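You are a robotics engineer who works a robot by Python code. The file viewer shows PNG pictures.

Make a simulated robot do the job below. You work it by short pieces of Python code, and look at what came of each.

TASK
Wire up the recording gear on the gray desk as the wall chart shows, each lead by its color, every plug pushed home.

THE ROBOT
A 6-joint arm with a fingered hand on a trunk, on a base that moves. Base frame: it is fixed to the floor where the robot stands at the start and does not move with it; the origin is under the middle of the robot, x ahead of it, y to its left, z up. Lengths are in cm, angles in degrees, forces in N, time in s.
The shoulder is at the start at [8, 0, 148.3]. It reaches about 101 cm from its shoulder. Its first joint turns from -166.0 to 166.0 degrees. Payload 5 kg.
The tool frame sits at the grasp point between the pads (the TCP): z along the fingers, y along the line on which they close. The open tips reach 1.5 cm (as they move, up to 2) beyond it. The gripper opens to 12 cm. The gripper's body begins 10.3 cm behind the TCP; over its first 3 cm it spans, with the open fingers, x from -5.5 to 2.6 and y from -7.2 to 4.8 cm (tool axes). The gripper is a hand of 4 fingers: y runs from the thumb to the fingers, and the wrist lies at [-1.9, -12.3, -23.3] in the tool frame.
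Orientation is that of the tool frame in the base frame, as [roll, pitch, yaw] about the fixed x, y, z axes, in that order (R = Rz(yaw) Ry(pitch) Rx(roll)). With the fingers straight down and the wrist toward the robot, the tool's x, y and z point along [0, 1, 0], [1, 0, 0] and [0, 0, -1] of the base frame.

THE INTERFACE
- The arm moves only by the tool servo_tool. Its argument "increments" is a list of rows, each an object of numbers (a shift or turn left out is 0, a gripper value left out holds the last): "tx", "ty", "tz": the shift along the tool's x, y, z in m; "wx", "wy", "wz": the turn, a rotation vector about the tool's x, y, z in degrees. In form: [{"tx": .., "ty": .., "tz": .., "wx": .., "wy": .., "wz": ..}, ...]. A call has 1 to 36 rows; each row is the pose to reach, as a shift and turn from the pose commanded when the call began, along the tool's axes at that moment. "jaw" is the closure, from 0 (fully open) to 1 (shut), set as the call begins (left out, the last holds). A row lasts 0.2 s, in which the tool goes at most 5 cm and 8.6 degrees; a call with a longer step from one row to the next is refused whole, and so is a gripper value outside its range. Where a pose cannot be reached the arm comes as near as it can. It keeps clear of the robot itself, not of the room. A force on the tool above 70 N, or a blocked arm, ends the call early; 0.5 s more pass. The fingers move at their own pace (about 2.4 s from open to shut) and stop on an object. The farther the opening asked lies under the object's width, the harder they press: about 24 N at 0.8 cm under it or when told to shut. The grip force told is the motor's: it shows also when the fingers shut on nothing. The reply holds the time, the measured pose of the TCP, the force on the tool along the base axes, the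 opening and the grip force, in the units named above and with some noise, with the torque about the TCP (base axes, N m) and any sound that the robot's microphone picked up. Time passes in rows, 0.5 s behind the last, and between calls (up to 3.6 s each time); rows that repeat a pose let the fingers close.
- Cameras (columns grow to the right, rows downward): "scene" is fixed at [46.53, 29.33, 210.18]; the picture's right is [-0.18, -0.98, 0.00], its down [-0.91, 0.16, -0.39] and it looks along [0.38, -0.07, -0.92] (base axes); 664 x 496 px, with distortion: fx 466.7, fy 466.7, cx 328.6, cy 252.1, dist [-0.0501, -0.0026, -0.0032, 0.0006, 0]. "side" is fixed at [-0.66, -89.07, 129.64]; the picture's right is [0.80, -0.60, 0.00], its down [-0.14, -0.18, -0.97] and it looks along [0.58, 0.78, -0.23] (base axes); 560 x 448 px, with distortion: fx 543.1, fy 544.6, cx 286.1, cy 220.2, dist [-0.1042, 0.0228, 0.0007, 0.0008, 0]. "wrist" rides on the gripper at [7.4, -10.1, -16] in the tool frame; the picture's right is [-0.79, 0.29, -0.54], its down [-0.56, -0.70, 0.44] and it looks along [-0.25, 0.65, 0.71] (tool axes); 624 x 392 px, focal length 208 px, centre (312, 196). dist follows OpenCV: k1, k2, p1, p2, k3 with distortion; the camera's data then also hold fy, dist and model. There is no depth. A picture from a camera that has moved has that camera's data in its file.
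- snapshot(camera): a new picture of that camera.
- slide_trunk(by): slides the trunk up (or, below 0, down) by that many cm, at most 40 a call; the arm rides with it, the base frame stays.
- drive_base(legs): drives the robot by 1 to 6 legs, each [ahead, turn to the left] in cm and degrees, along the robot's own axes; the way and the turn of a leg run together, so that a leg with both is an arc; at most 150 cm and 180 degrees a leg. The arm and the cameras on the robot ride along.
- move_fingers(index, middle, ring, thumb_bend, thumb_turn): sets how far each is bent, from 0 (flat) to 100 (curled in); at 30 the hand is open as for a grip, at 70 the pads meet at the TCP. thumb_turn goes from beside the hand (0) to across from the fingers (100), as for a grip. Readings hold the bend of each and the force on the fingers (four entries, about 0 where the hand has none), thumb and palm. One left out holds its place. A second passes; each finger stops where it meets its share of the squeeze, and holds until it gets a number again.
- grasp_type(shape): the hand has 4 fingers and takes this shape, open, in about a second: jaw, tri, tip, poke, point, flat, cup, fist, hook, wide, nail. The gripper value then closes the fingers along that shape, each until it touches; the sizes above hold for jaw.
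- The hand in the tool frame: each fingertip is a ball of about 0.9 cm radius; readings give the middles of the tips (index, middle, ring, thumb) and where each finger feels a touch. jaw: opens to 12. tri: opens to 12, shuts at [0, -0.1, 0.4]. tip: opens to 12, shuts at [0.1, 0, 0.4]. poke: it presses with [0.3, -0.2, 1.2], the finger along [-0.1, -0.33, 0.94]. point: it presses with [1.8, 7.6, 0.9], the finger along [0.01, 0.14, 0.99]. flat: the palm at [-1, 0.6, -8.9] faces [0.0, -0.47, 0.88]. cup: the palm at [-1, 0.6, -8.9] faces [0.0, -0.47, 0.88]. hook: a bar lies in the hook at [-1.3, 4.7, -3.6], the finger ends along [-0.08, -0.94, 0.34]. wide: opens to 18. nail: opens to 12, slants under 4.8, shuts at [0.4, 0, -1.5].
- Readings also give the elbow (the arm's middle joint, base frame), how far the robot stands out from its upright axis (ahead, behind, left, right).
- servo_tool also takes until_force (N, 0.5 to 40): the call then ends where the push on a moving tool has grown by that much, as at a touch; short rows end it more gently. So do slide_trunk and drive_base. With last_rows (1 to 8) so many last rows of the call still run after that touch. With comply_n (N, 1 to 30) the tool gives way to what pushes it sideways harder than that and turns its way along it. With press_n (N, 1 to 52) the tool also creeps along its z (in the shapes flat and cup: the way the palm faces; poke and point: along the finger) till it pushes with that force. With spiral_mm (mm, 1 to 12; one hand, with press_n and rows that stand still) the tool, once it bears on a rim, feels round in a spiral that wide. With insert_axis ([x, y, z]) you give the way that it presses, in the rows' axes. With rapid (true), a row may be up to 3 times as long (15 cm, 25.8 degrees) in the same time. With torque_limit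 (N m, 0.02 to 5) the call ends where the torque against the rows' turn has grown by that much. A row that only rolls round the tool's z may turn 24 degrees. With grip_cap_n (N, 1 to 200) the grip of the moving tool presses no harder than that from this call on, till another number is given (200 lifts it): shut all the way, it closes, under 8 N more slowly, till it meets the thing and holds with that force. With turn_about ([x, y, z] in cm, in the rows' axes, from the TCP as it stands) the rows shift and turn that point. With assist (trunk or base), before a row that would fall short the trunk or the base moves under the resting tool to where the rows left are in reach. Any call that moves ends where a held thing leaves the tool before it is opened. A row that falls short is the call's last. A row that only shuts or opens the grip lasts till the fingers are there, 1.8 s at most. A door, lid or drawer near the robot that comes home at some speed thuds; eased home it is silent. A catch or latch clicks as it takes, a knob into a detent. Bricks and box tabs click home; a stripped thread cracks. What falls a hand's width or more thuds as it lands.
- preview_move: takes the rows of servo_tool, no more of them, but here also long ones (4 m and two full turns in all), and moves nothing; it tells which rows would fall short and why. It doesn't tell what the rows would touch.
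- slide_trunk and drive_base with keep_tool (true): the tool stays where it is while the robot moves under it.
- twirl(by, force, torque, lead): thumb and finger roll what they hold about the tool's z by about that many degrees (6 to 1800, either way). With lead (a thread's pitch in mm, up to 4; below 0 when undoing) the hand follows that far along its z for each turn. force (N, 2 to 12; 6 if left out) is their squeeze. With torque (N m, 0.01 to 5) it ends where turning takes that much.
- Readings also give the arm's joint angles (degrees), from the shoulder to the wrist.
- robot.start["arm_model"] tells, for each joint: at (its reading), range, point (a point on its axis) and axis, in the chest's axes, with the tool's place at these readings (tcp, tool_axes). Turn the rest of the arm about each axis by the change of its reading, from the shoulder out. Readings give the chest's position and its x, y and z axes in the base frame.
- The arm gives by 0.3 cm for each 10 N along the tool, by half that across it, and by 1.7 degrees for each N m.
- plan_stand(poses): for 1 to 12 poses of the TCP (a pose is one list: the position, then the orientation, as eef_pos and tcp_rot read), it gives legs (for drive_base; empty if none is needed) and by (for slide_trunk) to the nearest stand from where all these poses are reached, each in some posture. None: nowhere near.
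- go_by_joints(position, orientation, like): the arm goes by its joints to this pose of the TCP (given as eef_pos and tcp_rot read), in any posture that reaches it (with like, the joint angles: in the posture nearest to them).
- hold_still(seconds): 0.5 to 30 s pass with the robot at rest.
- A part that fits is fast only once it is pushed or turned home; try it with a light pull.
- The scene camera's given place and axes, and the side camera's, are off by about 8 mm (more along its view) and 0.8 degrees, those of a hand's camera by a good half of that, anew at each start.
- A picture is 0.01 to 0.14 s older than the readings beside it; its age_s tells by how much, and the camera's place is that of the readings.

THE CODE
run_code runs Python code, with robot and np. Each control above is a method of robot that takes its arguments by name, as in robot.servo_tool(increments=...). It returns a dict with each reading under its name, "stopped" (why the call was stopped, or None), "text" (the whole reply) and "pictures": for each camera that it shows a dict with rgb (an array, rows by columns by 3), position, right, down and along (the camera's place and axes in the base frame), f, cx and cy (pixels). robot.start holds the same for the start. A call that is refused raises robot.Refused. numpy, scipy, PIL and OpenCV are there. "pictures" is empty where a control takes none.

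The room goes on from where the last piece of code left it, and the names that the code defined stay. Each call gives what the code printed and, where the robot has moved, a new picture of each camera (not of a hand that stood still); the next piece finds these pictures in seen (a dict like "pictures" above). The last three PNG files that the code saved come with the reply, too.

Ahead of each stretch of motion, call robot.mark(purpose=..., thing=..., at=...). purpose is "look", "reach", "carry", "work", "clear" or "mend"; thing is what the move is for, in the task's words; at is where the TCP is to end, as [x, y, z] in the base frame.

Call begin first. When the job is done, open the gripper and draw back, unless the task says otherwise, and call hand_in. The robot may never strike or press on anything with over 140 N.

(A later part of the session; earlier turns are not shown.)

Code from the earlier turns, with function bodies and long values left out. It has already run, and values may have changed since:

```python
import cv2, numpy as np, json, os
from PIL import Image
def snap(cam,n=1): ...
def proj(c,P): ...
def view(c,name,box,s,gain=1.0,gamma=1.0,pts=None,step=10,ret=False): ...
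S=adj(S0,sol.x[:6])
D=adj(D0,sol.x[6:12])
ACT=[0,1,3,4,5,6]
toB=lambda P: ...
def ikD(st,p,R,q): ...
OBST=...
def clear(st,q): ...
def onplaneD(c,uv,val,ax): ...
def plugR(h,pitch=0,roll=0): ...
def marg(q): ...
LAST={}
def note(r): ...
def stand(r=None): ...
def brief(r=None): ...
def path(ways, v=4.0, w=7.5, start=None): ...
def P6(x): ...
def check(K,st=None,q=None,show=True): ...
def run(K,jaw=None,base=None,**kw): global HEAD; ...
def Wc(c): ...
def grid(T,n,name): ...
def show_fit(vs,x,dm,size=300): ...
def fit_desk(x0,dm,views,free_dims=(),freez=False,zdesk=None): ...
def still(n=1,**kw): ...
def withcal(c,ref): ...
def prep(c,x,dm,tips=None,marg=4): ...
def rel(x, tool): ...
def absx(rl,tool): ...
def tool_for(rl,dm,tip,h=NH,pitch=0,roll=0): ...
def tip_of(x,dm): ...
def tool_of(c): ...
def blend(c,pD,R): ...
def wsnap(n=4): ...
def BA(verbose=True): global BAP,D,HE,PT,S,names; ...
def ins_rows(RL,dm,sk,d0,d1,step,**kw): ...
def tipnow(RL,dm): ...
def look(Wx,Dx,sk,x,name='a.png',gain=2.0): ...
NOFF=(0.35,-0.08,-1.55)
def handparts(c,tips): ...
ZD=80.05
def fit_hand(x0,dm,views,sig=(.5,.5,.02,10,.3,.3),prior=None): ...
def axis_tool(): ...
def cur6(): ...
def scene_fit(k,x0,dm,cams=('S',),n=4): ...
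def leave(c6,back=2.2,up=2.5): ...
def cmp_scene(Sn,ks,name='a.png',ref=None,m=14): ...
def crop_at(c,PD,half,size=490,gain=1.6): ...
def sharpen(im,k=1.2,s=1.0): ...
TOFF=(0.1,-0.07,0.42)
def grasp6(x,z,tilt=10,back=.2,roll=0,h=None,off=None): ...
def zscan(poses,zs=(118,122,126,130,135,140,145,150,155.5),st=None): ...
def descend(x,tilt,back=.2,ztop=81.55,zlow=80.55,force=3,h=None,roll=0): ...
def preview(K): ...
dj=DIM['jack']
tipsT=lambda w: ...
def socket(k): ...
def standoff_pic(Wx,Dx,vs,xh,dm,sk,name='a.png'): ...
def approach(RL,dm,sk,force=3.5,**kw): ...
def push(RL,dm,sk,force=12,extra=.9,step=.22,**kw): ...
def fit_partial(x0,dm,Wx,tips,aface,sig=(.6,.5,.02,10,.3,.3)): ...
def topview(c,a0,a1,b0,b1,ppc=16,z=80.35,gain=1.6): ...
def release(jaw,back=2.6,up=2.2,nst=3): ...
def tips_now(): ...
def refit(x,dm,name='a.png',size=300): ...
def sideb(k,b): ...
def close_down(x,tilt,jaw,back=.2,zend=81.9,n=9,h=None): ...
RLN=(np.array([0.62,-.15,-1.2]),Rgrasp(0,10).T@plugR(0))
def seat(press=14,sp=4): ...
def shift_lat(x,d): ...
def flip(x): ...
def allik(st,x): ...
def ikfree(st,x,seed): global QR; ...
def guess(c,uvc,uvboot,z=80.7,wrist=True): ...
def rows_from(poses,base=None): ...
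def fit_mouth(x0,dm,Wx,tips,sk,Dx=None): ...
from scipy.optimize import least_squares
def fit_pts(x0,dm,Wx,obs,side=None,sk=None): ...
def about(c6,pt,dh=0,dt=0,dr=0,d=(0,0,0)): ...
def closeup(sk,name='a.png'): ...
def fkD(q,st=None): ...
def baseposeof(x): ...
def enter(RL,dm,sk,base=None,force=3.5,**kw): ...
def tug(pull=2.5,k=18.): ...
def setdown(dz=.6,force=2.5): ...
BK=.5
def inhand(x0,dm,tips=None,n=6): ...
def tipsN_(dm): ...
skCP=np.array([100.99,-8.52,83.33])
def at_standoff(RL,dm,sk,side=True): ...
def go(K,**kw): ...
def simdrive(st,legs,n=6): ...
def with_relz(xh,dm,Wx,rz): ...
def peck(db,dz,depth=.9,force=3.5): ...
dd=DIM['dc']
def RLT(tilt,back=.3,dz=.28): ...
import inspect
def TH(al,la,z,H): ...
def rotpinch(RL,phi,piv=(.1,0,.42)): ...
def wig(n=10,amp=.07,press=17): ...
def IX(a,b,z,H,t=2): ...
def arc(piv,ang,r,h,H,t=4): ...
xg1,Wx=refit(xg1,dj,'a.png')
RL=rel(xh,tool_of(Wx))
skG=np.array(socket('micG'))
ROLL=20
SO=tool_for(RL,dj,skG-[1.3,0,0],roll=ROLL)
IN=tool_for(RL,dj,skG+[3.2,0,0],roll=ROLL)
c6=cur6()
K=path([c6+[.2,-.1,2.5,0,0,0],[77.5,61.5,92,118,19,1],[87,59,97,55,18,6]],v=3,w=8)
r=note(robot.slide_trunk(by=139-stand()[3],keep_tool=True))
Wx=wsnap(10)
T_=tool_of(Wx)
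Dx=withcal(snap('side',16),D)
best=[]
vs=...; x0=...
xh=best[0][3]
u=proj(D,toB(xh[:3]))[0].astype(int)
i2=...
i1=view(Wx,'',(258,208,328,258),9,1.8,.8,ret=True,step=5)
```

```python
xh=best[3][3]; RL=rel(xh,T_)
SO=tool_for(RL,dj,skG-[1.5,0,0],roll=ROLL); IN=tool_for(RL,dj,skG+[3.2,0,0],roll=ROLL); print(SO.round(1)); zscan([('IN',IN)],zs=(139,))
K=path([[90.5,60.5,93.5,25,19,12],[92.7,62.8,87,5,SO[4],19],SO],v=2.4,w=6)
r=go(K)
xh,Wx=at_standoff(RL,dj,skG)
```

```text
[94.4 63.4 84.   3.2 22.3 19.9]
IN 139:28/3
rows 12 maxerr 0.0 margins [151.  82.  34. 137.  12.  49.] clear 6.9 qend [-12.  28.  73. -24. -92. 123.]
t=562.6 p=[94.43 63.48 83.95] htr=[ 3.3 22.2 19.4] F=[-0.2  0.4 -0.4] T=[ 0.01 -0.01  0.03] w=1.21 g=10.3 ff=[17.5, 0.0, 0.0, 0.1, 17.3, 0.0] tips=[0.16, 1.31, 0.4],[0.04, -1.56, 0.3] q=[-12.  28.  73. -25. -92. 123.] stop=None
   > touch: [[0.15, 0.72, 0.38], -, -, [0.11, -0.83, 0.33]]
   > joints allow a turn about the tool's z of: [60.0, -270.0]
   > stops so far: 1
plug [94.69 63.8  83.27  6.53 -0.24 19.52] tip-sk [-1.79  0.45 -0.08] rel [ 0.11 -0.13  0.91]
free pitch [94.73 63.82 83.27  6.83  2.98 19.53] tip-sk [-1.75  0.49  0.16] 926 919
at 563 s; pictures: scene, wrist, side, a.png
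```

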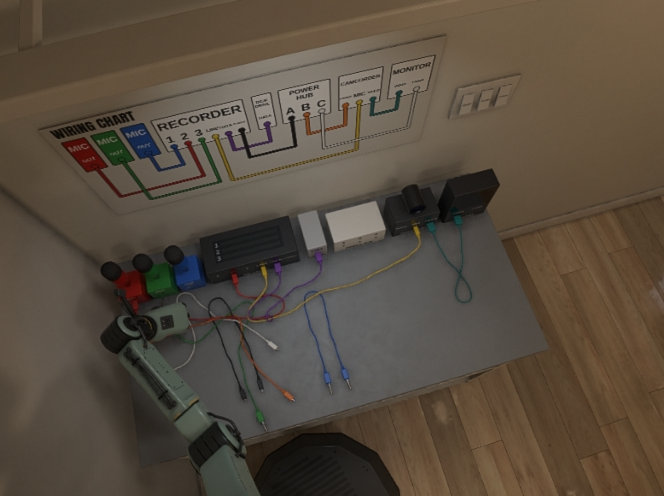

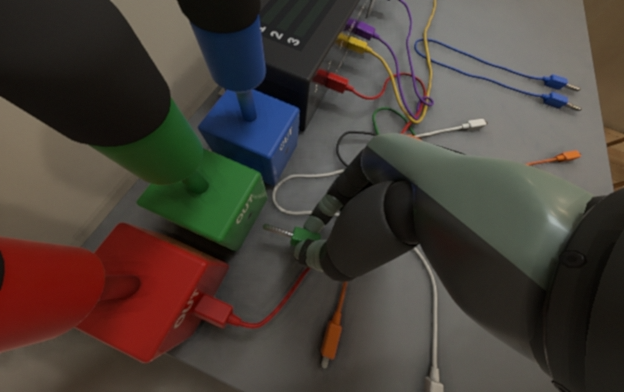

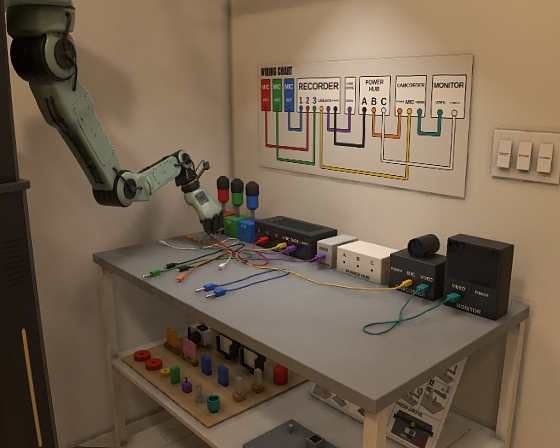

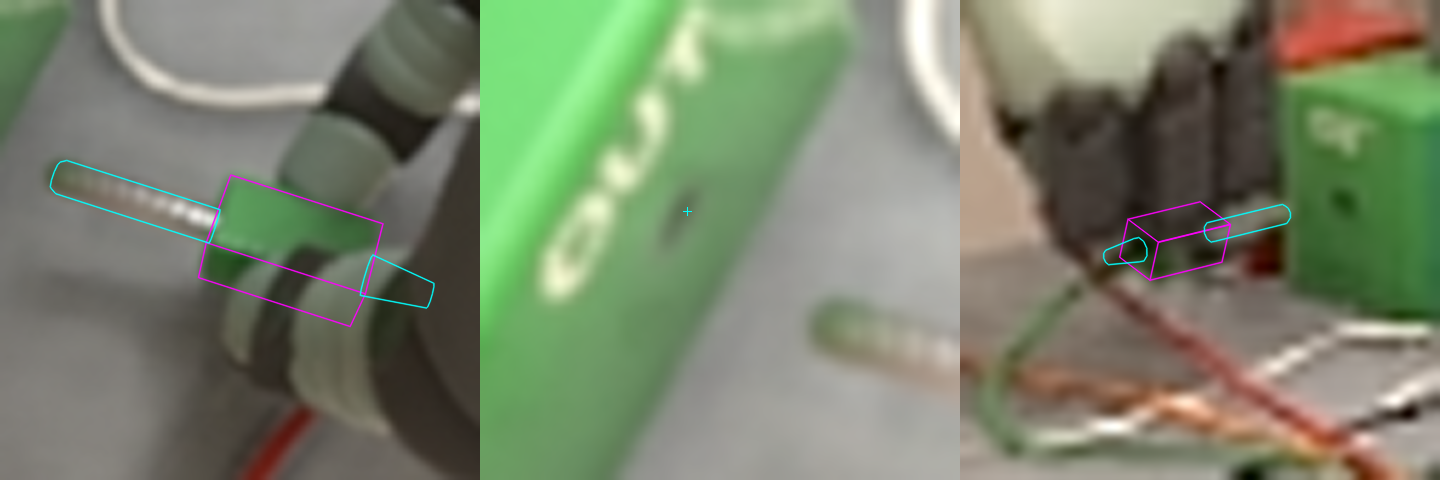

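```python
def pin_check(Wx,xs,sk,dm=dj,name='a.png',n=24):
    Ws=dict(Wx); Ws['rgb']=sharpen(Wx['rgb'].astype(np.float32),.8)
    uw=proj(Wc(Wx),toB(sk))[0]; print('socket px',uw.round(2)); x0=int(uw[0])-10; y0=int(uw[1])-12
    i1=view(Ws,'',(x0,y0,x0+56,y0+40),14,1.8,.8,ret=True,step=5,pts=[uw]+[proj(Wc(Wx),toB(tip_of(x,dm)))[0] for x in xs])
    Dx=withcal(snap('side',n),D); Ds=dict(Dx); Ds['rgb']=sharpen(Dx['rgb'].astype(np.float32),.6)
    u=proj(D,toB(sk))[0]; print('side px',u.round(2),[proj(D,toB(tip_of(x,dm)))[0].round(1) for x in xs]); u=u.astype(int)
    i2=view(Ds,'',(u[0]-24,u[1]-12,u[0]+8,u[1]+16),20,2.6,.7,ret=True,step=5,pts=[proj(D,toB(sk))[0]]+[proj(D,toB(tip_of(x,dm)))[0] for x in xs]+[proj(D,toB(xs[0][:3]+plugR(*xs[0][3:6])@[-dm[0]/2-dm[6],0,0]))[0]])
    Image.fromarray(np.hstack([i1,i2])).save(name)
pin_check(Wx,[xh],skG)
```

```text
socket px [250.27 214.62]
side px [228.45 227.47] [array([223.6, 228.3])]
at 563 s; pictures: a.png
```

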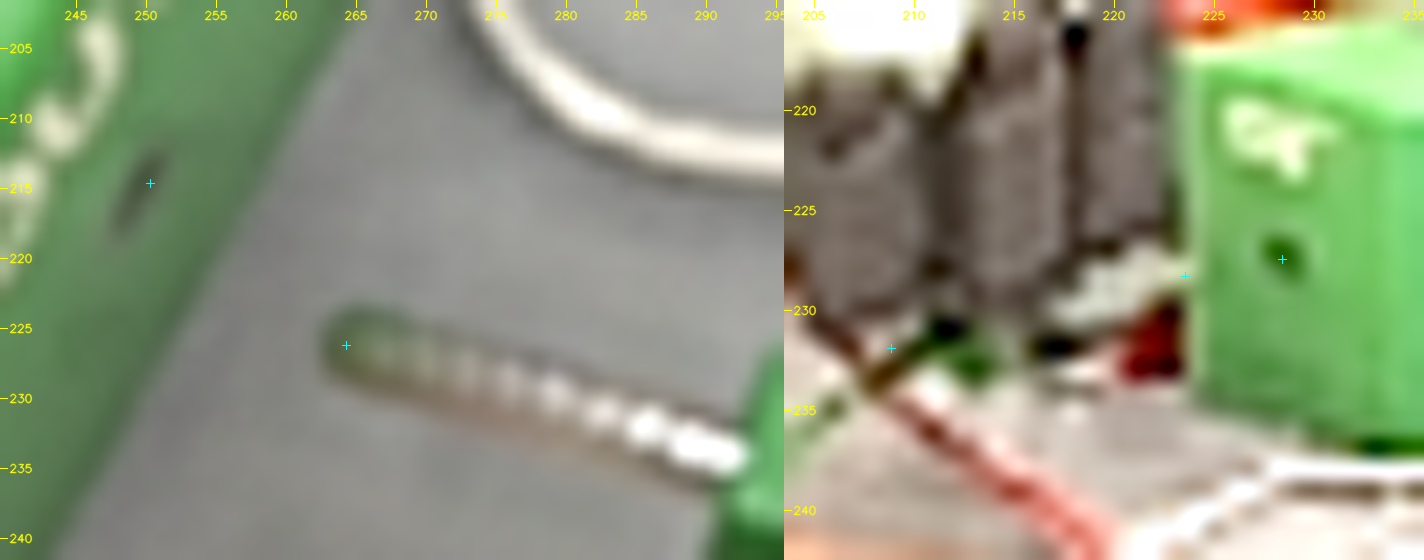

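```python
print(np.ravel(onplaneD(Wc(Wx),(249.5,215.3),83.33,2)))
RL=rel(xh,tool_of(Wx)); skG2=np.array([100.75,63.9,83.56])
robot.mark(purpose='work',thing='green plug into the green mic OUT',at=toB(tool_for(RL,dj,skG2+[2.9,0,0],roll=ROLL)[:3]).round(1).tolist())
r=enter(RL,dj,skG2,tool_of(Wx),roll=ROLL)
Wx=wsnap(6); view(Wx,'a.png',(230,190,340,280),8,1.8,.8,step=10)
```

```text
[100.7608649   63.92472656  83.33      ]
rows 23 maxerr 0.0 margins [151.  87.  56. 139.  22.  42.] clear 3.3 qend [-11.  37.  58. -25. -89. 130.]
t=566.5 p=[96.99 63.38 84.24] htr=[-3.1 22.3 20.2] F=[-2.3  0.8 -1.3] T=[-0.04 -0.02 -0.02] w=1.18 g=16.4 ff=[14.7, 0.0, 0.0, 0.0, 14.8, 0.0] tips=[0.26, 1.25, 0.46],[0.02, -1.5, 0.26] q=[-12.  33.  64. -25. -91. 130.] stop=stopped in row 17: the force on the tool changed by as much as was asked; the commanded pose now lies on the row's line, as far along as the tool got
   > touch: [[0.35, 0.66, 0.36], -, -, [0.07, -0.79, 0.23]]
   > joints allow a turn about the tool's z of: [50.0, -100.0]
   > stops so far: 1
   > stopped in row 17: the force on the tool changed by as much as was asked; the commanded pose now lies on the row's line, as far along as the tool got
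tip-sk [ 0.98 -0.13 -0.02]
at 566 s; pictures: scene, wrist, side, a.png
```

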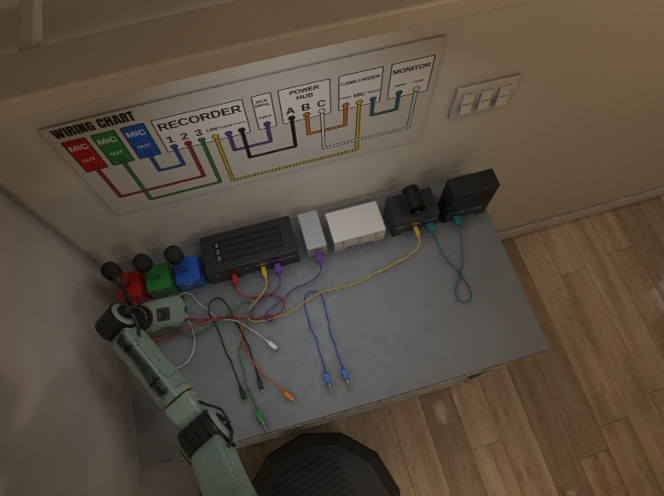

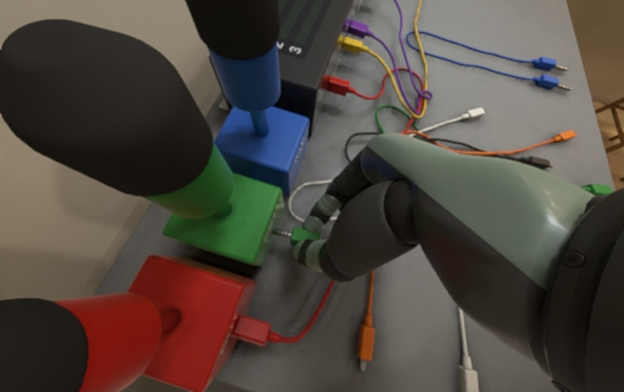

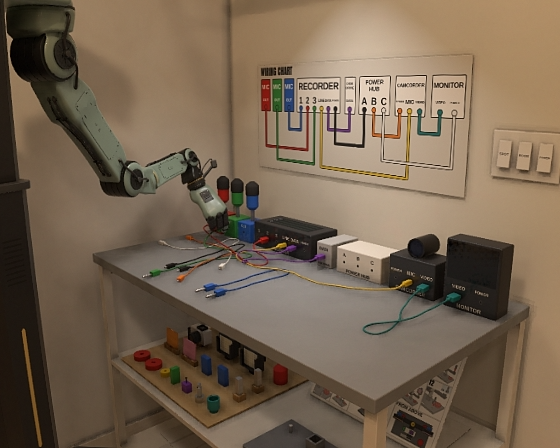

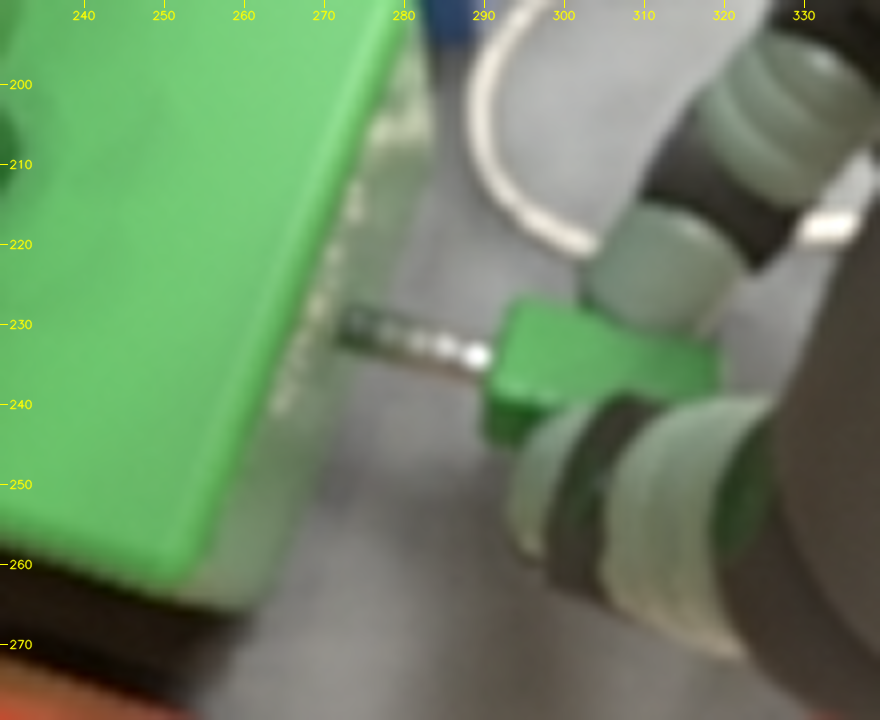

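```python
c6=cur6(); K=np.array([c6+[d,.004*d+.04,-.06,0,0,0] for d in np.arange(.25,1.3,.25)])
r=run(K,until_force=9); print((tipnow(RL,dj)-skG2).round(2))
r=wig(12,.07,18); print((tipnow(RL,dj)-skG2).round(2))
Wx=wsnap(6); view(Wx,'a.png',(230,190,340,280),8,1.8,.8,step=10)
```

```text
t=567.8 p=[97.83 63.51 84.13] htr=[-3.1 22.1 20.1] F=[-9.9  1.4  0.6] T=[-0.01  0.07 -0.01] w=1.0 g=24.4 ff=[22.2, 0.1, 0.1, 0.1, 23.8, 0.0] tips=[0.13, 1.29, 0.52],[0.04, -1.4, 0.34] q=[-11.  35.  61. -25. -90. 130.] stop=None
   > touch: [[0.17, 0.71, 0.49], -, -, [0.05, -0.81, 0.3]]
   > joints allow a turn about the tool's z of: [50.0, -100.0]
   > stops so far: 1
[ 1.83 -0.01 -0.15]
t=570.5 p=[99.08 63.57 84.15] htr=[-3.1 22.1 20.1] F=[-12.9   2.8   1.3] T=[0.   0.02 0.02] w=0.97 g=23.7 ff=[20.5, 0.0, 0.0, 0.1, 24.4, 0.0] tips=[0.13, 1.29, 0.52],[-0.04, -1.48, 0.3] q=[-11.  37.  58. -25. -88. 130.] stop=None
   > touch: [[0.23, 0.72, 0.45], -, -, [-0.06, -0.78, 0.35]]
   > joints allow a turn about the tool's z of: [60.0, -100.0]
   > heard: snap
   > stops so far: 1
[ 3.07  0.06 -0.13]
at 571 s; pictures: scene, wrist, side, a.png
```

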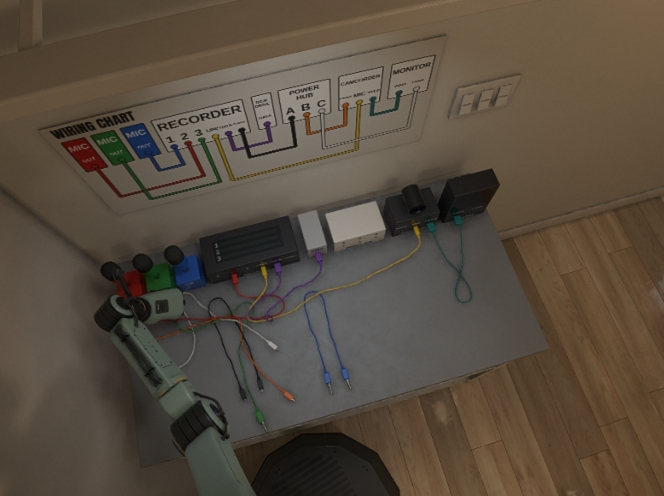

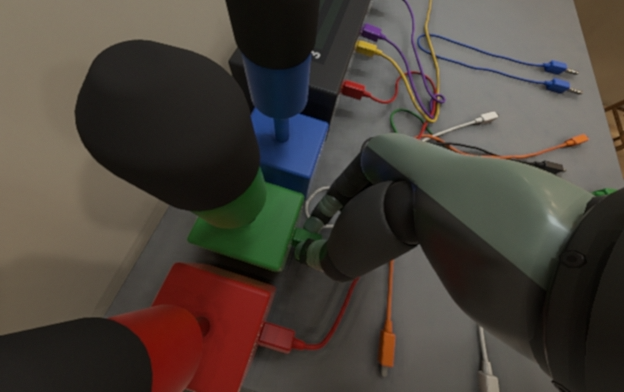

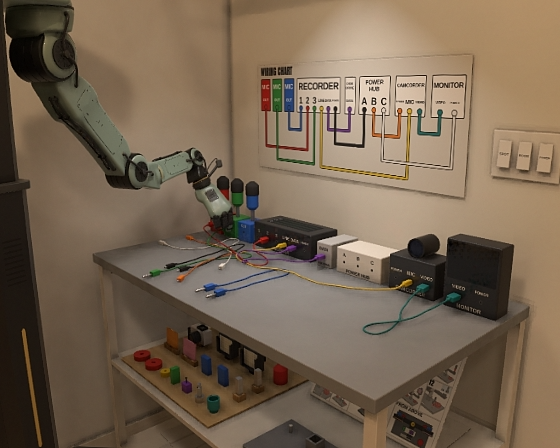

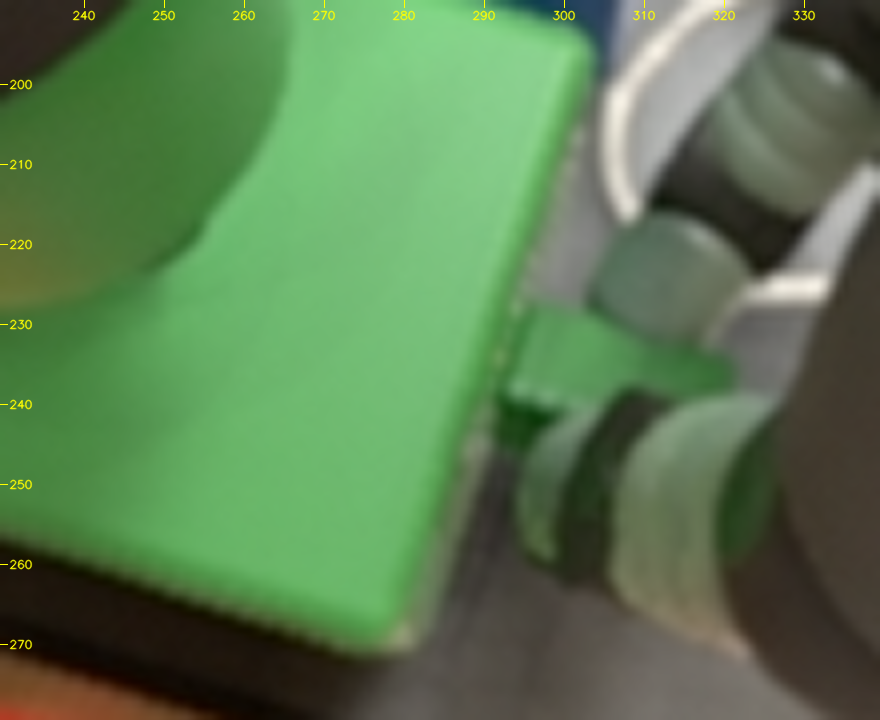

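```python
r=tug(3.0,17.); print((tipnow(RL,dj)-skG2).round(2))
Wx=wsnap(6); view(Wx,'a.png',(260,200,340,270),7,1.8,.8,step=10)
```

```text
t=571.4 p=[98.85 63.56 84.21] htr=[-3.  22.5 20.3] F=[ 1.8  2.7 -3. ] T=[0.03 0.06 0.05] w=0.91 g=23.6 ff=[20.3, 0.0, 0.0, 0.0, 22.2, 0.0] tips=[0.31, 1.36, 0.49],[0.2, -1.48, 0.3] q=[-11.  36.  60. -25. -89. 130.] stop=None
   > touch: [[0.3, 0.78, 0.47], -, -, [0.17, -0.77, 0.42]]
   > joints allow a turn about the tool's z of: [60.0, -100.0]
   > stops so far: 1
[ 2.85  0.05 -0.04]
at 571 s; pictures: scene, wrist, side, a.png
```

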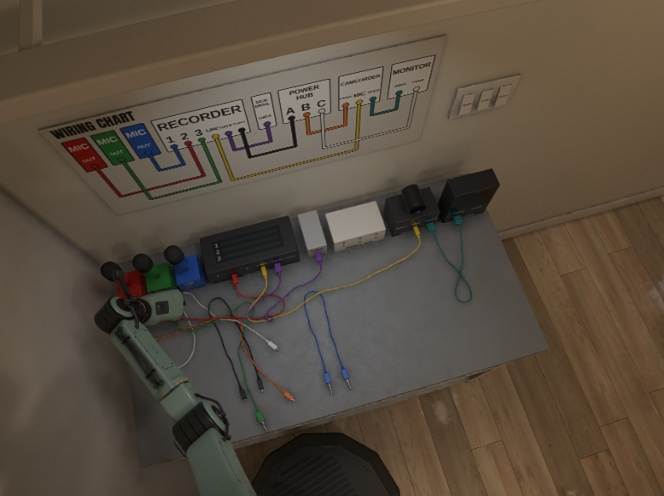

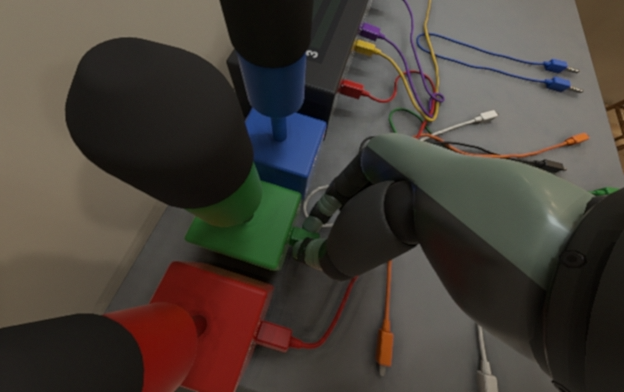

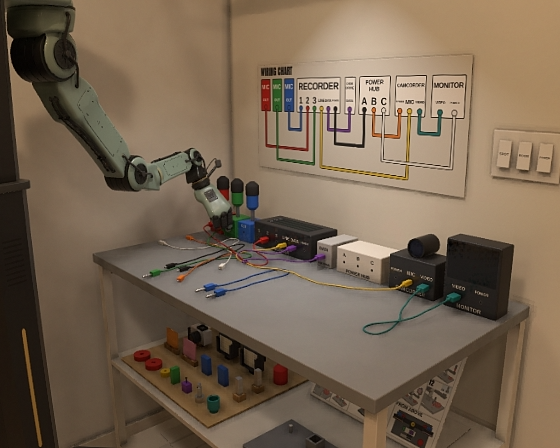

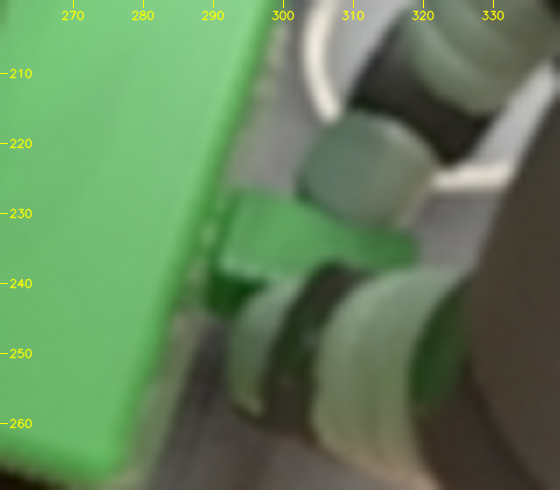

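```python
c6=cur6(); c0=c6+[.08,.08,-.08,0,0,0]
robot.mark(purpose='clear',thing='green plug',at=toB([93,61,90]).round(1).tolist())
K=np.vstack([[c0,c0,c0],path([c0+[-1.2,.5,1.8,0,0,0],[93.5,61.5,89.5,3,20,18],[87,52,90,35,15,8],[81,42,89,70,10,0]],v=3,w=7,start=c0)])
r=go(K,jaw=.8)
robot.mark(purpose='reach',thing='white plug',at=toB([77.5,36.7,82.5]).round(1).tolist())
r=note(robot.slide_trunk(by=154-stand()[3],keep_tool=True)); brief(r)
r=note(robot.grasp_type(shape='nail')); brief(r)
Wx=wsnap(8); Sx=withcal(snap('scene',8),S)
Image.fromarray(topview(Wc(Wx),72,102,36,78,ppc=28,gain=1.4)).save('a.png')
Image.fromarray(topview(Sx,55,103,15,78,ppc=18)).save('b.png')
```

```text
rows 18 maxerr 0.0 margins [148.  64.  25. 137.  12.  42.] clear 3.4 qend [ 16.  -2. 122.  -4. -82.  23.]
t=575.4 p=[80.77 41.68 89.25] htr=[70. 10.  0.] F=[0.  0.1 0. ] T=[ 0.01 -0.    0.01] w=2.37 g=0.0 ff=[0.0, 0.0, 0.0, 0.0, 0.1, 0.1] tips=[0.18, 2.05, 0.49],[-0.03, -2.23, 0.36] q=[ 16.  -2. 122.  -4. -82.  22.] stop=None
   > joints allow a turn about the tool's z of: [60.0, -110.0]
   > stops so far: 1
t=578.2 p=[80.7  41.79 89.09] htr=[69.8  9.8  0.2] F=[-0.2  0.   1.2] T=[0.02 0.03 0.01] w=2.37 g=0.1 ff=[0.0, 0.0, 0.1, 0.0, 0.0, 0.0] tips=[0.18, 2.05, 0.49],[-0.03, -2.23, 0.36] q=[ 16.  -6. 100.  -5. -57.  25.] stop=None
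   > stops so far: 1
t=579.1 p=[80.7  41.8  89.13] htr=[69.8  9.8  0.2] F=[-0.2  0.3  0.3] T=[-0.01  0.02  0.  ] w=11.48 g=0.0 ff=[0.0, 0.0, 0.0, 0.0, 0.0, 0.0] tips=[0.0, 6.71, 0.4],[0.0, -6.87, 0.34] q=[ 16.  -6. 101.  -5. -57.  25.] stop=None
   > stops so far: 1
at 579 s; pictures: scene, wrist, side, a.png, b.png
```

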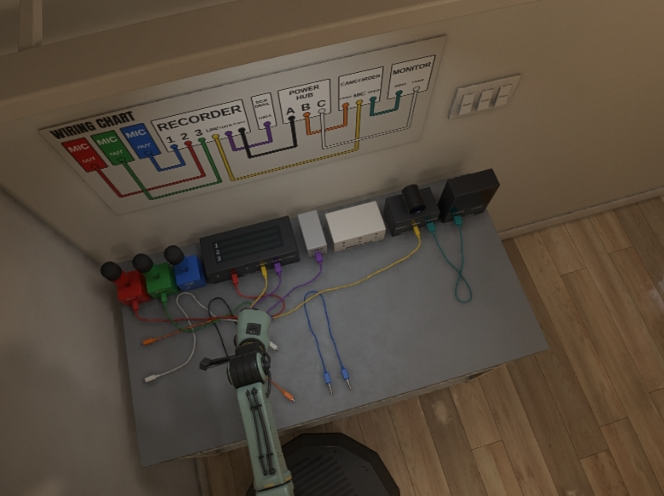

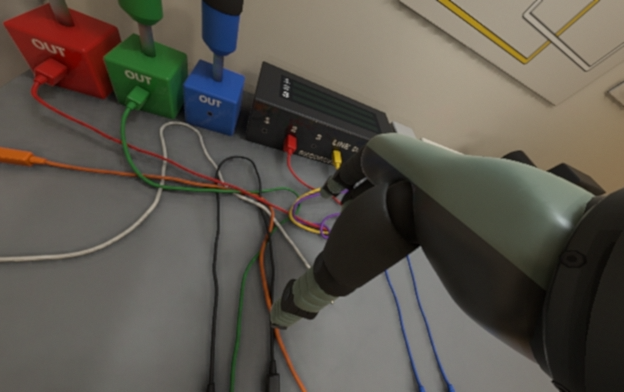

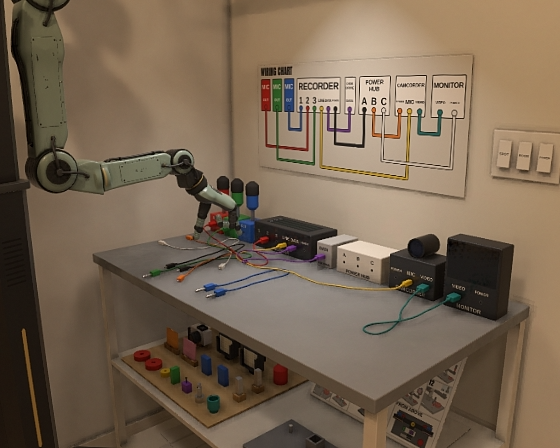

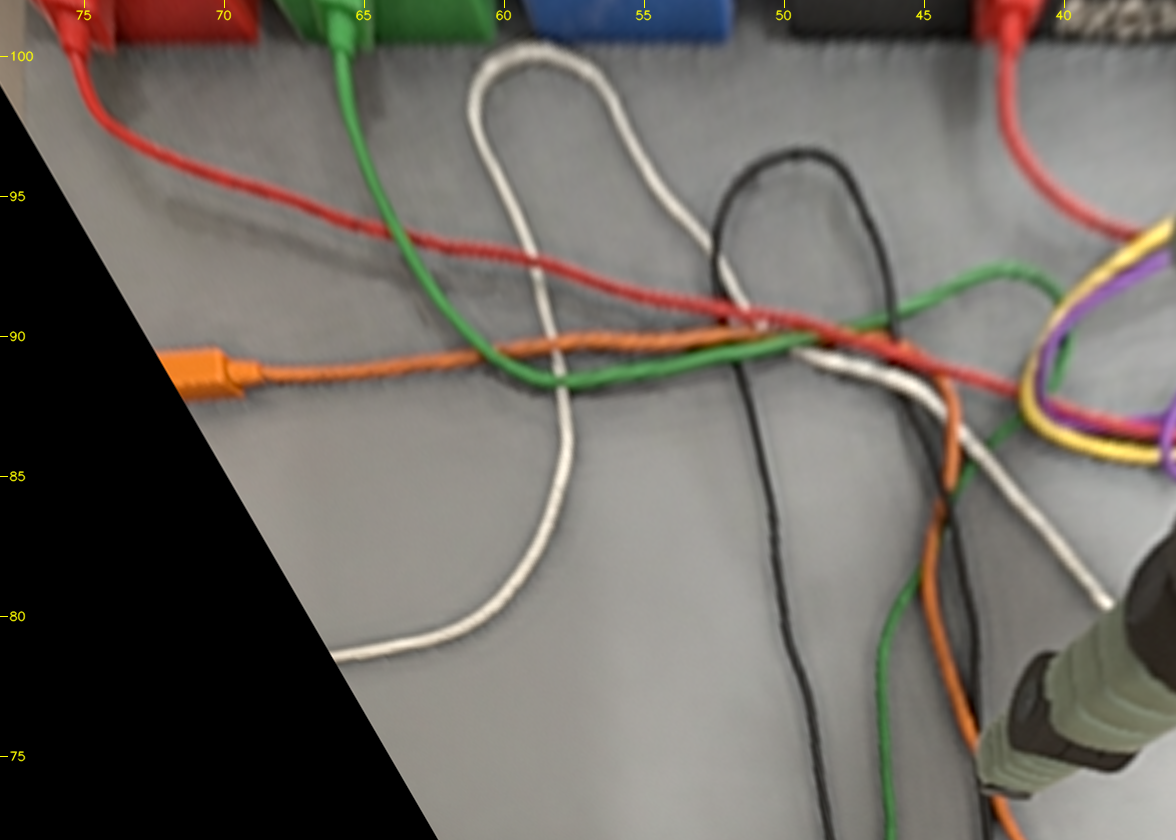

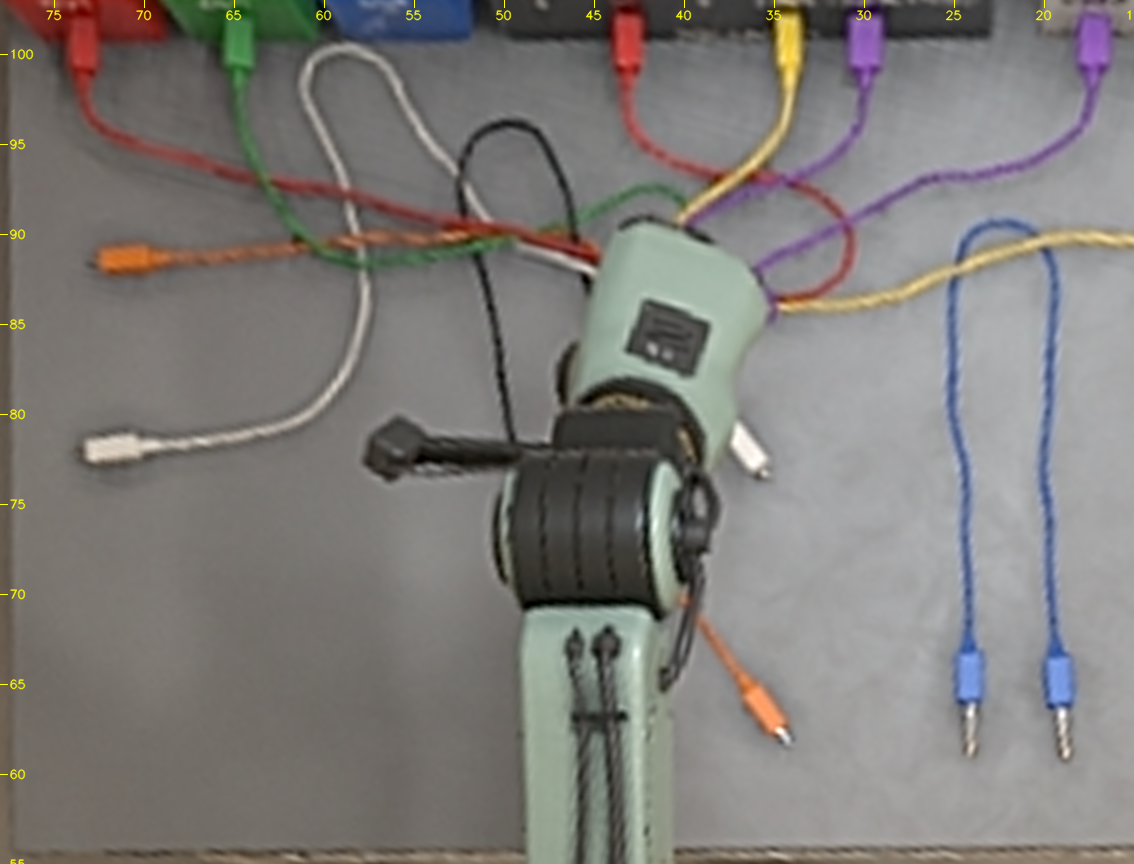

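```python
xw1,_,vs=fit_desk(np.array([78,36.5,80.525,-143,0,0]),dd,[(Sx,None)],zdesk=ZD); print(xw1.round(2))
xw1[3]%=360
for t in (10,6,2):
    Hv=grasp6(xw1,82.6,t,back=1.0)
    K=path([[79.5,39,88,140,t*.5,0],[79,37.5,86,195,t,0],Hv],v=3,w=8); print(t); check(np.vstack([K,grasp6(xw1,80.6,t,back=BK)]))
skC=np.array(socket('hubC')); print(skC)
RN=RLN
zscan([('hubC',tool_for(RN,dd,skC+[1,0,0])),('hubC SO',tool_for(RN,dd,skC-[3,0,0])),('far1',[75,-15,86,60,10,0]),('far2',[75,-20,86,60,10,0]),('far3',[80,-15,86,30,10,0]),('far4',[72,-15,86,180,10,0]),('far5',[72,-15,86,120,10,0]),('far6',[72,-22,86,90,10,0]),('mid',[72,10,86,200,5,0]),('mid2',[72,10,86,120,5,0])],zs=(126,130,134,138,142,146,150,154))
```

```text
[  77.86   36.52   80.52 -142.43    0.      0.  ]
10
rows 21 maxerr 3.02 margins [129.  60.   0. 127.  13.  31.] clear 13.5 qend [  26.   47.    2.   17.  -83. -141.]
6
rows 21 maxerr 2.94 margins [130.  60.  13. 127.  13.  30.] clear 13.3 qend [  27.   36.   25.   19.  -93. -141.]
2
rows 21 maxerr 0.81 margins [130.  60.   0. 127.  13.  21.] clear 13.2 qend [  28.   50.    2.   22.  -75. -151.]
[100.92281009  -0.61007793  83.33      ]
hubC 126:37/8 130:39/8 134:32/8 138:20/8 142:-- 146:-- 150:-- 154:--
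hubC SO 126:32/9 130:37/9 134:43/9 138:39/9 142:28/9 146:8/9 150:-- 154:--
far1 126:27/12 130:32/15 134:37/18 138:42/19 142:45/19 146:36/19 150:22/19 154:--
far2 126:32/15 130:37/18 134:42/19 138:34/19 142:24/19 146:-- 150:-- 154:--
far3 126:34/10 130:40/13 134:45/16 138:51/19 142:51/19 146:43/19 150:32/19 154:14/19
far4 126:-- 130:-- 134:-- 138:-- 142:-- 146:-- 150:-- 154:--
far5 126:-- 130:-- 134:-- 138:-- 142:-- 146:-- 150:-- 154:--
far6 126:2/19 130:-- 134:-- 138:-- 142:-- 146:-- 150:-- 154:--
mid 126:-- 130:-- 134:-- 138:-- 142:-- 146:-- 150:6/19 154:--
mid2 126:-- 130:-- 134:4/14 138:9/17 142:13/19 146:19/19 150:24/19 154:30/19
at 579 s; pictures: none, as the robot has not moved
```

```python
st=stand(); q0=np.array([27,30,0,40,19,-93,-141.])
print(ACT, np.array(LAST['joint angles']))
for H in (205,212,218):
  for t in (0,5,10):
    o=[]
    for z in (146,148,150,152,154):
        s_=(st[0],st[1],st[2],z); res=[]
        for zz in (80.55,82.6):
            g=grasp6(xw1,zz,t,back=BK,h=H); q,e=ikD(s_,*P6(g),q0); res.append((q[3],q[5],e))
        o.append(f"{z}: J4 {res[0][0]:.0f} J6 {res[0][1]:.0f}/{res[1][1]:.0f}"+('!' if max(res[0][2],res[1][2])>.05 else ''))
    print(H,t,' | '.join(o))
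```

```text
[0, 1, 3, 4, 5, 6] [ 16.   -6.3   0.  100.6  -5.4 -56.8  25. ]
205 0 146: J4 58 J6 -106/-110 | 148: J4 53 J6 -102/-106 | 150: J4 47 J6 -98/-103 | 152: J4 39 J6 -94/-98 | 154: J4 27 J6 -87/-94
205 5 146: J4 53 J6 -107/-110 | 148: J4 47 J6 -103/-107 | 150: J4 39 J6 -98/-103 | 152: J4 28 J6 -91/-98 | 154: J4 2 J6 -75/-92!
205 10 146: J4 46 J6 -106/-111 | 148: J4 38 J6 -102/-107 | 150: J4 28 J6 -95/-102 | 152: J4 2 J6 -79/-95! | 154: J4 2 J6 -80/-79!
212 0 146: J4 55 J6 -108/-111 | 148: J4 50 J6 -104/-108 | 150: J4 43 J6 -99/-104 | 152: J4 34 J6 -94/-100 | 154: J4 15 J6 -84/-94
212 5 146: J4 50 J6 -108/-112 | 148: J4 44 J6 -104/-108 | 150: J4 35 J6 -98/-104 | 152: J4 20 J6 -90/-98 | 154: J4 2 J6 -74/-90!
212 10 146: J4 43 J6 -107/-112 | 148: J4 35 J6 -102/-108 | 150: J4 21 J6 -94/-102 | 152: J4 32 J6 -98/-94! | 154: J4 2 J6 -82/-86!
218 0 146: J4 53 J6 -109/-113 | 148: J4 47 J6 -105/-109 | 150: J4 40 J6 -100/-105 | 152: J4 30 J6 -94/-100 | 154: J4 21 J6 -88/-94!
218 5 146: J4 48 J6 -109/-113 | 148: J4 41 J6 -104/-109 | 150: J4 32 J6 -98/-104 | 152: J4 14 J6 -88/-99! | 154: J4 2 J6 -81/-88!
218 10 146: J4 41 J6 -108/-113 | 148: J4 32 J6 -102/-108 | 150: J4 12 J6 -91/-103! | 152: J4 2 J6 -84/-91! | 154: J4 2 J6 -83/-84!
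at 579 s; pictures: none, as the robot has not moved
```

```python
print(OBST)
skM=np.array([101.03,-32.5,83.33]); RT=RLT(20,dz=.45)
def nailpick(a,b,h,t=10): return grasp6(np.array([a,b,80.5,h,0,0]),80.6,t,back=BK,off=NOFF)
def tippick(a,b,h,t=20): return grasp6(np.array([a,b,80.5,h,0,0]),81.2,t,back=.3,off=TOFF)
P={'monP':tool_for(RLN,dd,skM+[1.2,0,0],roll=8),'hubC':tool_for(RLN,dd,skC+[1.2,0,0]),'camP':tool_for(RLN,dd,skCP+[1.2,0,0],roll=-12),
'recP':tool_for(RLN,dd,socket('recP')+[1.2,0,0],roll=14),'rec3':tool_for(RT,dj,socket('rec3')+[3.2,0,0],roll=5),'rec1':tool_for(RT,dj,socket('rec1')+[3.2,0,0],roll=5),'micB':tool_for(RT,dj,socket('micB')+[3.2,0,0],roll=18),
'o1':nailpick(88.6,71,86),'o2':nailpick(63.5,35,212),'bk1':nailpick(68.7,42.3,184),'bk2':nailpick(67.5,47.3,187),'g2':tippick(60.3,44,190),'b1':tippick(65.4,19.2,181),'b2':tippick(65.5,24.1,180),'w1':nailpick(77.9,36.5,217),'w2':nailpick(80,25,80)}
def best_at(stx,x,zs=(112,116,120,124,128,132,136,140,144,148,152,155.5)):
    b=(-1,None,None)
    for z in zs:
        s_=(stx[0],stx[1],stx[2],z)
        for seed in ([0,30,0,50,0,-80,120],[0,30,0,50,0,-80,-120],[0,0,0,110,0,-80,0]):
            q,e=ikD(s_,*P6(x),seed)
            if e<.05:
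                m=min(marg(q),q[3]-14); c=clear(s_,q)
                if c>0 and m>b[0]: b=(m,z,c)
    return b
import time; t0=time.time()
for stx in ((26,20,0),(26,15,0),(26,10,0),(25,18,-25)):
    print(stx,' '.join(f"{k}:{'--' if b[1] is None else f'{b[0]:.0f}@{b[1]:.0f}/{b[2]:.0f}'}" for k,x in P.items() for b in [best_at(stx,x)])); print(time.time()-t0)
```

```text
[(array([ 56.8, -38. ,  76. ]), array([116.,  77.,  80.])), (array([ 118., -300.,    0.]), array([150., 300., 300.])), (array([-100.,   84.,    0.]), array([150., 120., 300.])), (array([101.5, -37. ,  80. ]), array([107.5, -23. ,  96.6])), (array([101.5, -20.3,  80. ]), array([111. ,  -6.6,  94. ])), (array([101.5,  -6.6,  80. ]), array([113. ,  49.5,  88.4])), (array([101.5,  51. ,  80. ]), array([109. ,  75.5,  87. ])), (array([103. ,  52.5,  80. ]), array([108,  74, 100]))]
(26, 20, 0) monP:18@112/2 hubC:38@140/8 camP:41@136/6 recP:32@144/10 rec3:27@144/5 rec1:23@136/2 micB:23@132/3 o1:45@132/6 o2:21@156/12 bk1:39@156/12 bk2:41@156/12 g2:27@156/13 b1:13@156/13 b2:16@156/13 w1:19@148/11 w2:59@156/12
13.126081228256226
(26, 15, 0) monP:31@116/2 hubC:35@140/8 camP:37@136/6 recP:31@144/10 rec3:25@140/5 rec1:16@128/2 micB:17@124/3 o1:41@124/6 o2:25@156/12 bk1:40@156/12 bk2:40@152/12 g2:32@156/13 b1:16@156/13 b2:19@156/13 w1:15@144/11 w2:60@156/12
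26.35347294807434
(26, 10, 0) monP:33@124/2 hubC:35@144/8 camP:37@140/6 recP:26@140/10 rec3:20@136/5 rec1:12@120/2 micB:10@112/3 o1:36@116/6 o2:29@156/12 bk1:42@152/12 bk2:40@152/12 g2:37@156/13 b1:19@156/13 b2:23@156/13 w1:21@144/11 w2:61@156/12
40.38846945762634
(25, 18, -25) monP:29@112/2 hubC:36@140/8 camP:38@136/6 recP:28@140/10 rec3:24@136/5 rec1:15@124/2 micB:18@120/3 o1:39@120/6 o2:26@156/12 bk1:38@152/12 bk2:41@152/12 g2:33@156/13 b1:17@156/13 b2:21@156/13 w1:19@144/11 w2:60@156/12
58.11012005805969
at 579 s; pictures: none, as the robot has not moved
```

```python
print([l for l in LAST['text'].split('\n') if l.startswith(('stands','robot x','trunk'))])
st=stand(); c6=cur6()
for legs in ([[-20,50],[0,-85],[13,10]],[[-6,-6],[0,-100],[20,0],[0,90],[5.8,0]],[[-21,55],[3,-90],[11,10]]):
    T=simdrive(st,legs); q=np.array(LAST['joint angles'],float); ms=[]
    for s_ in T:
        q,e=ikD(s_,*P6(c6),q); ms.append((round(marg(q)),round(e,2),round(clear(s_,q))))
    print(legs,[np.round(T[i][:3],1).tolist() for i in range(5,len(T),6)],'min',min(m[0] for m in ms),max(m[1] for m in ms),min(m[2] for m in ms))
```

```text
['trunk travel left (down, up): [-81.9, 2.1]', 'robot x, y, heading: [22.52, 40.52, 21.5]', 'stands out: [60.6, 29.6, 33.8, 33.8]']
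[[-20, 50], [0, -85], [13, 10]] [[11.5, 25.4, 66.1], [11.5, 25.4, -18.9], [24.1, 22.3, -8.9]] min 41 0.0 22
[[-6, -6], [0, -100], [20, 0], [0, 90], [5.8, 0]] [[20.3, 36.7, 10.1], [20.3, 36.7, -89.9], [20.3, 16.7, -89.9], [20.3, 16.7, 0.1], [26.1, 16.8, 0.1]] min 38 0.0 22
[[-21, 55], [3, -90], [11, 10]] [[11.5, 24.2, 71.1], [13.9, 25.4, -18.9], [24.6, 22.7, -8.9]] min 42 0.0 22
at 579 s; pictures: none, as the robot has not moved
```

```python
def f(p):
    T=simdrive(st,[[p[0],62],[0,p[1]],[p[2],16]]); return np.array(T[-1][:3])-[25.3,17.5,-14]
s=least_squares(f,[-22,-100,14]); legs=[[round(s.x[0],1),62],[0,round(s.x[1],1)],[round(s.x[2],1),16]]
T=simdrive(st,legs); q=np.array(LAST['joint angles'],float); ms=[]
for s_ in T:
    q,e=ikD(s_,*P6(c6),q); ms.append((round(marg(q)),round(e,2)))
print(legs,[np.round(T[i][:3],1).tolist() for i in range(5,len(T),6)],min(m[0] for m in ms),max(m[1] for m in ms))
stx=T[-1]; print(' '.join(f"{k}:{'--' if b[1] is None else f'{b[0]:.0f}@{b[1]:.0f}/{b[2]:.0f}'}" for k,x in P.items() for b in [best_at(stx,x)]))
```

```text
[[np.float64(-21.8), 62], [0, np.float64(-108.1)], [np.float64(14.4), 16]] [[12.0, 22.9, 78.1], [12.0, 22.9, -30.0], [25.3, 17.5, -14.0]] 42 0.0
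monP:29@112/2 hubC:36@140/8 camP:38@136/6 recP:27@144/10 rec3:22@136/5 rec1:17@128/2 micB:19@124/3 o1:42@124/6 o2:25@156/12 bk1:38@156/12 bk2:40@152/12 g2:32@156/13 b1:16@156/13 b2:20@156/13 w1:16@144/11 w2:61@156/12
at 579 s; pictures: none, as the robot has not moved
```

```python
def f(p):
    T=simdrive(st,[[p[0],64],[0,p[1]],[p[2],22]]); return np.array(T[-1][:3])-[25.5,16,-10]
s=least_squares(f,[-22,-100,14]); legs=[[float(round(s.x[0],1)),64],[0,float(round(s.x[1],1))],[float(round(s.x[2],1)),22]]; print(legs)
robot.mark(purpose='reach',thing='white plug (from a stand that also reaches the monitor)',at=toB([77.9,36.5,82.5]).round(1).tolist())
r=note(robot.drive_base(legs=legs,keep_tool=True)); brief(r); print(np.round(stand(),1))
```

```text
[[-23.5, 64], [0, -112.1], [15.4, 22]]
t=608.0 p=[80.58 41.97 89.09] htr=[69.7 10.1  0.3] F=[ 0.1 -0.8 -0.2] T=[-0.02  0.   -0.01] w=11.49 g=0.0 ff=[0.0, 0.0, 0.0, 0.1, 0.0, 0.0] tips=[-0.04, 6.77, 0.23],[-0.03, -7.03, 0.22] q=[-48.   7.  86. -28. -66.  66.] stop=None
   > stops so far: 1
[ 25.   15.8 -10.3 153.9]
at 608 s; pictures: scene, wrist, side
```

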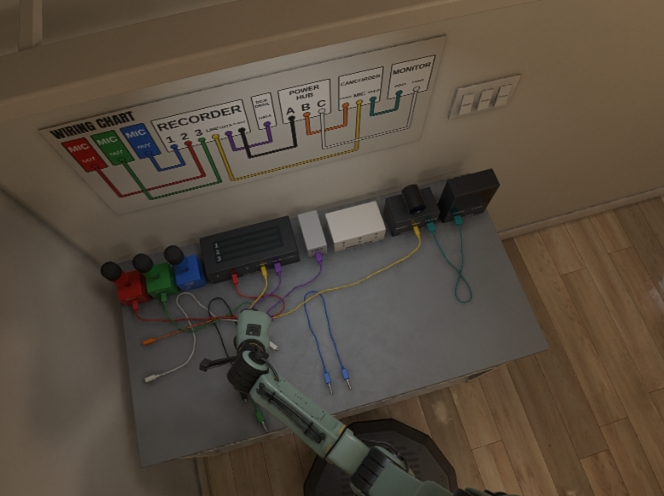

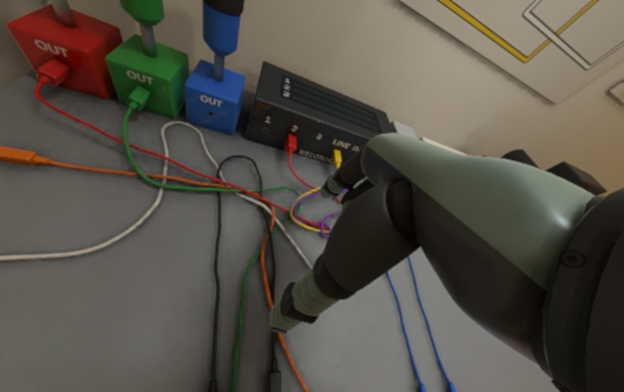

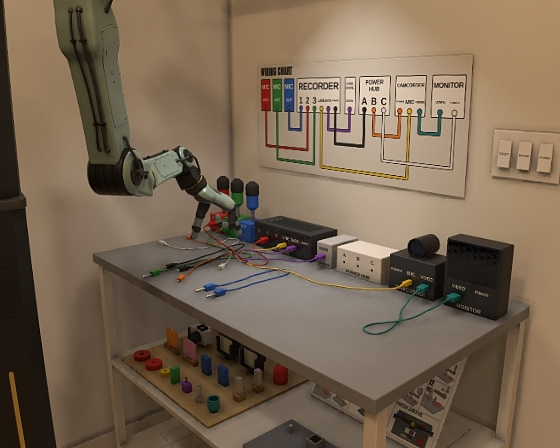

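```python
st=stand(); q0=np.array([-10,30,0,40,19,-93,-141.])
for H in (208,216):
  for t in (4,8):
    o=[]
    for z in (140,142,144,146,148,150):
        s_=(st[0],st[1],st[2],z); res=[]
        for zz in (80.55,82.6):
            g=grasp6(xw1,zz,t,back=BK,h=H); q,e=ikD(s_,*P6(g),q0); res.append((q[3],q[5],e))
        o.append(f"{z}: J4 {res[0][0]:.0f} J6 {res[0][1]:.0f}/{res[1][1]:.0f}"+('!' if max(res[0][2],res[1][2])>.05 else ''))
    print(H,t,' | '.join(o))
def checkz(K,z,q=None):
    st=stand(); s_=(st[0],st[1],st[2],z); q=np.array(LAST['joint angles'],float) if q is None else q
    q,e=ikD(s_,*P6(K[0]),q); return check(K,s_,q)
Hv=grasp6(xw1,82.6,8,back=1.0,h=215)
K=path([[79.5,39,87,140,6,0],[79,37.5,85.3,195,7,0],Hv],v=3,w=8)
for z in (143,145,147): checkz(np.vstack([K,grasp6(xw1,80.6,8,back=BK,h=216)]),z)
```

```text
208 4 140: J4 63 J6 -102/-105 | 142: J4 59 J6 -99/-102 | 144: J4 54 J6 -96/-99 | 146: J4 49 J6 -92/-96 | 148: J4 42 J6 -88/-92 | 150: J4 33 J6 -83/-88
208 8 140: J4 58 J6 -103/-106 | 142: J4 53 J6 -100/-103 | 144: J4 48 J6 -96/-100 | 146: J4 42 J6 -92/-96 | 148: J4 33 J6 -87/-92 | 150: J4 12 J6 -77/-87
216 4 140: J4 59 J6 -105/-108 | 142: J4 54 J6 -101/-105 | 144: J4 49 J6 -98/-101 | 146: J4 43 J6 -94/-98 | 148: J4 35 J6 -89/-94 | 150: J4 20 J6 -81/-89
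216 8 140: J4 53 J6 -105/-108 | 142: J4 48 J6 -102/-105 | 144: J4 42 J6 -98/-102 | 146: J4 34 J6 -93/-98 | 148: J4 19 J6 -85/-93 | 150: J4 23 J6 -86/-85!
rows 21 maxerr 0.0 margins [117.  71.  42. 126.  11.  64.] clear 11.8 qend [ -26.   34.   45.   32. -100. -108.]
rows 21 maxerr 0.0 margins [117.  71.  37. 126.  14.  61.] clear 11.8 qend [ -26.   36.   39.   32.  -96. -111.]
rows 21 maxerr 0.0 margins [117.  70.  27. 126.  17.  58.] clear 11.8 qend [ -26.   39.   29.   32.  -90. -114.]
at 608 s; pictures: none, as the robot has not moved
```

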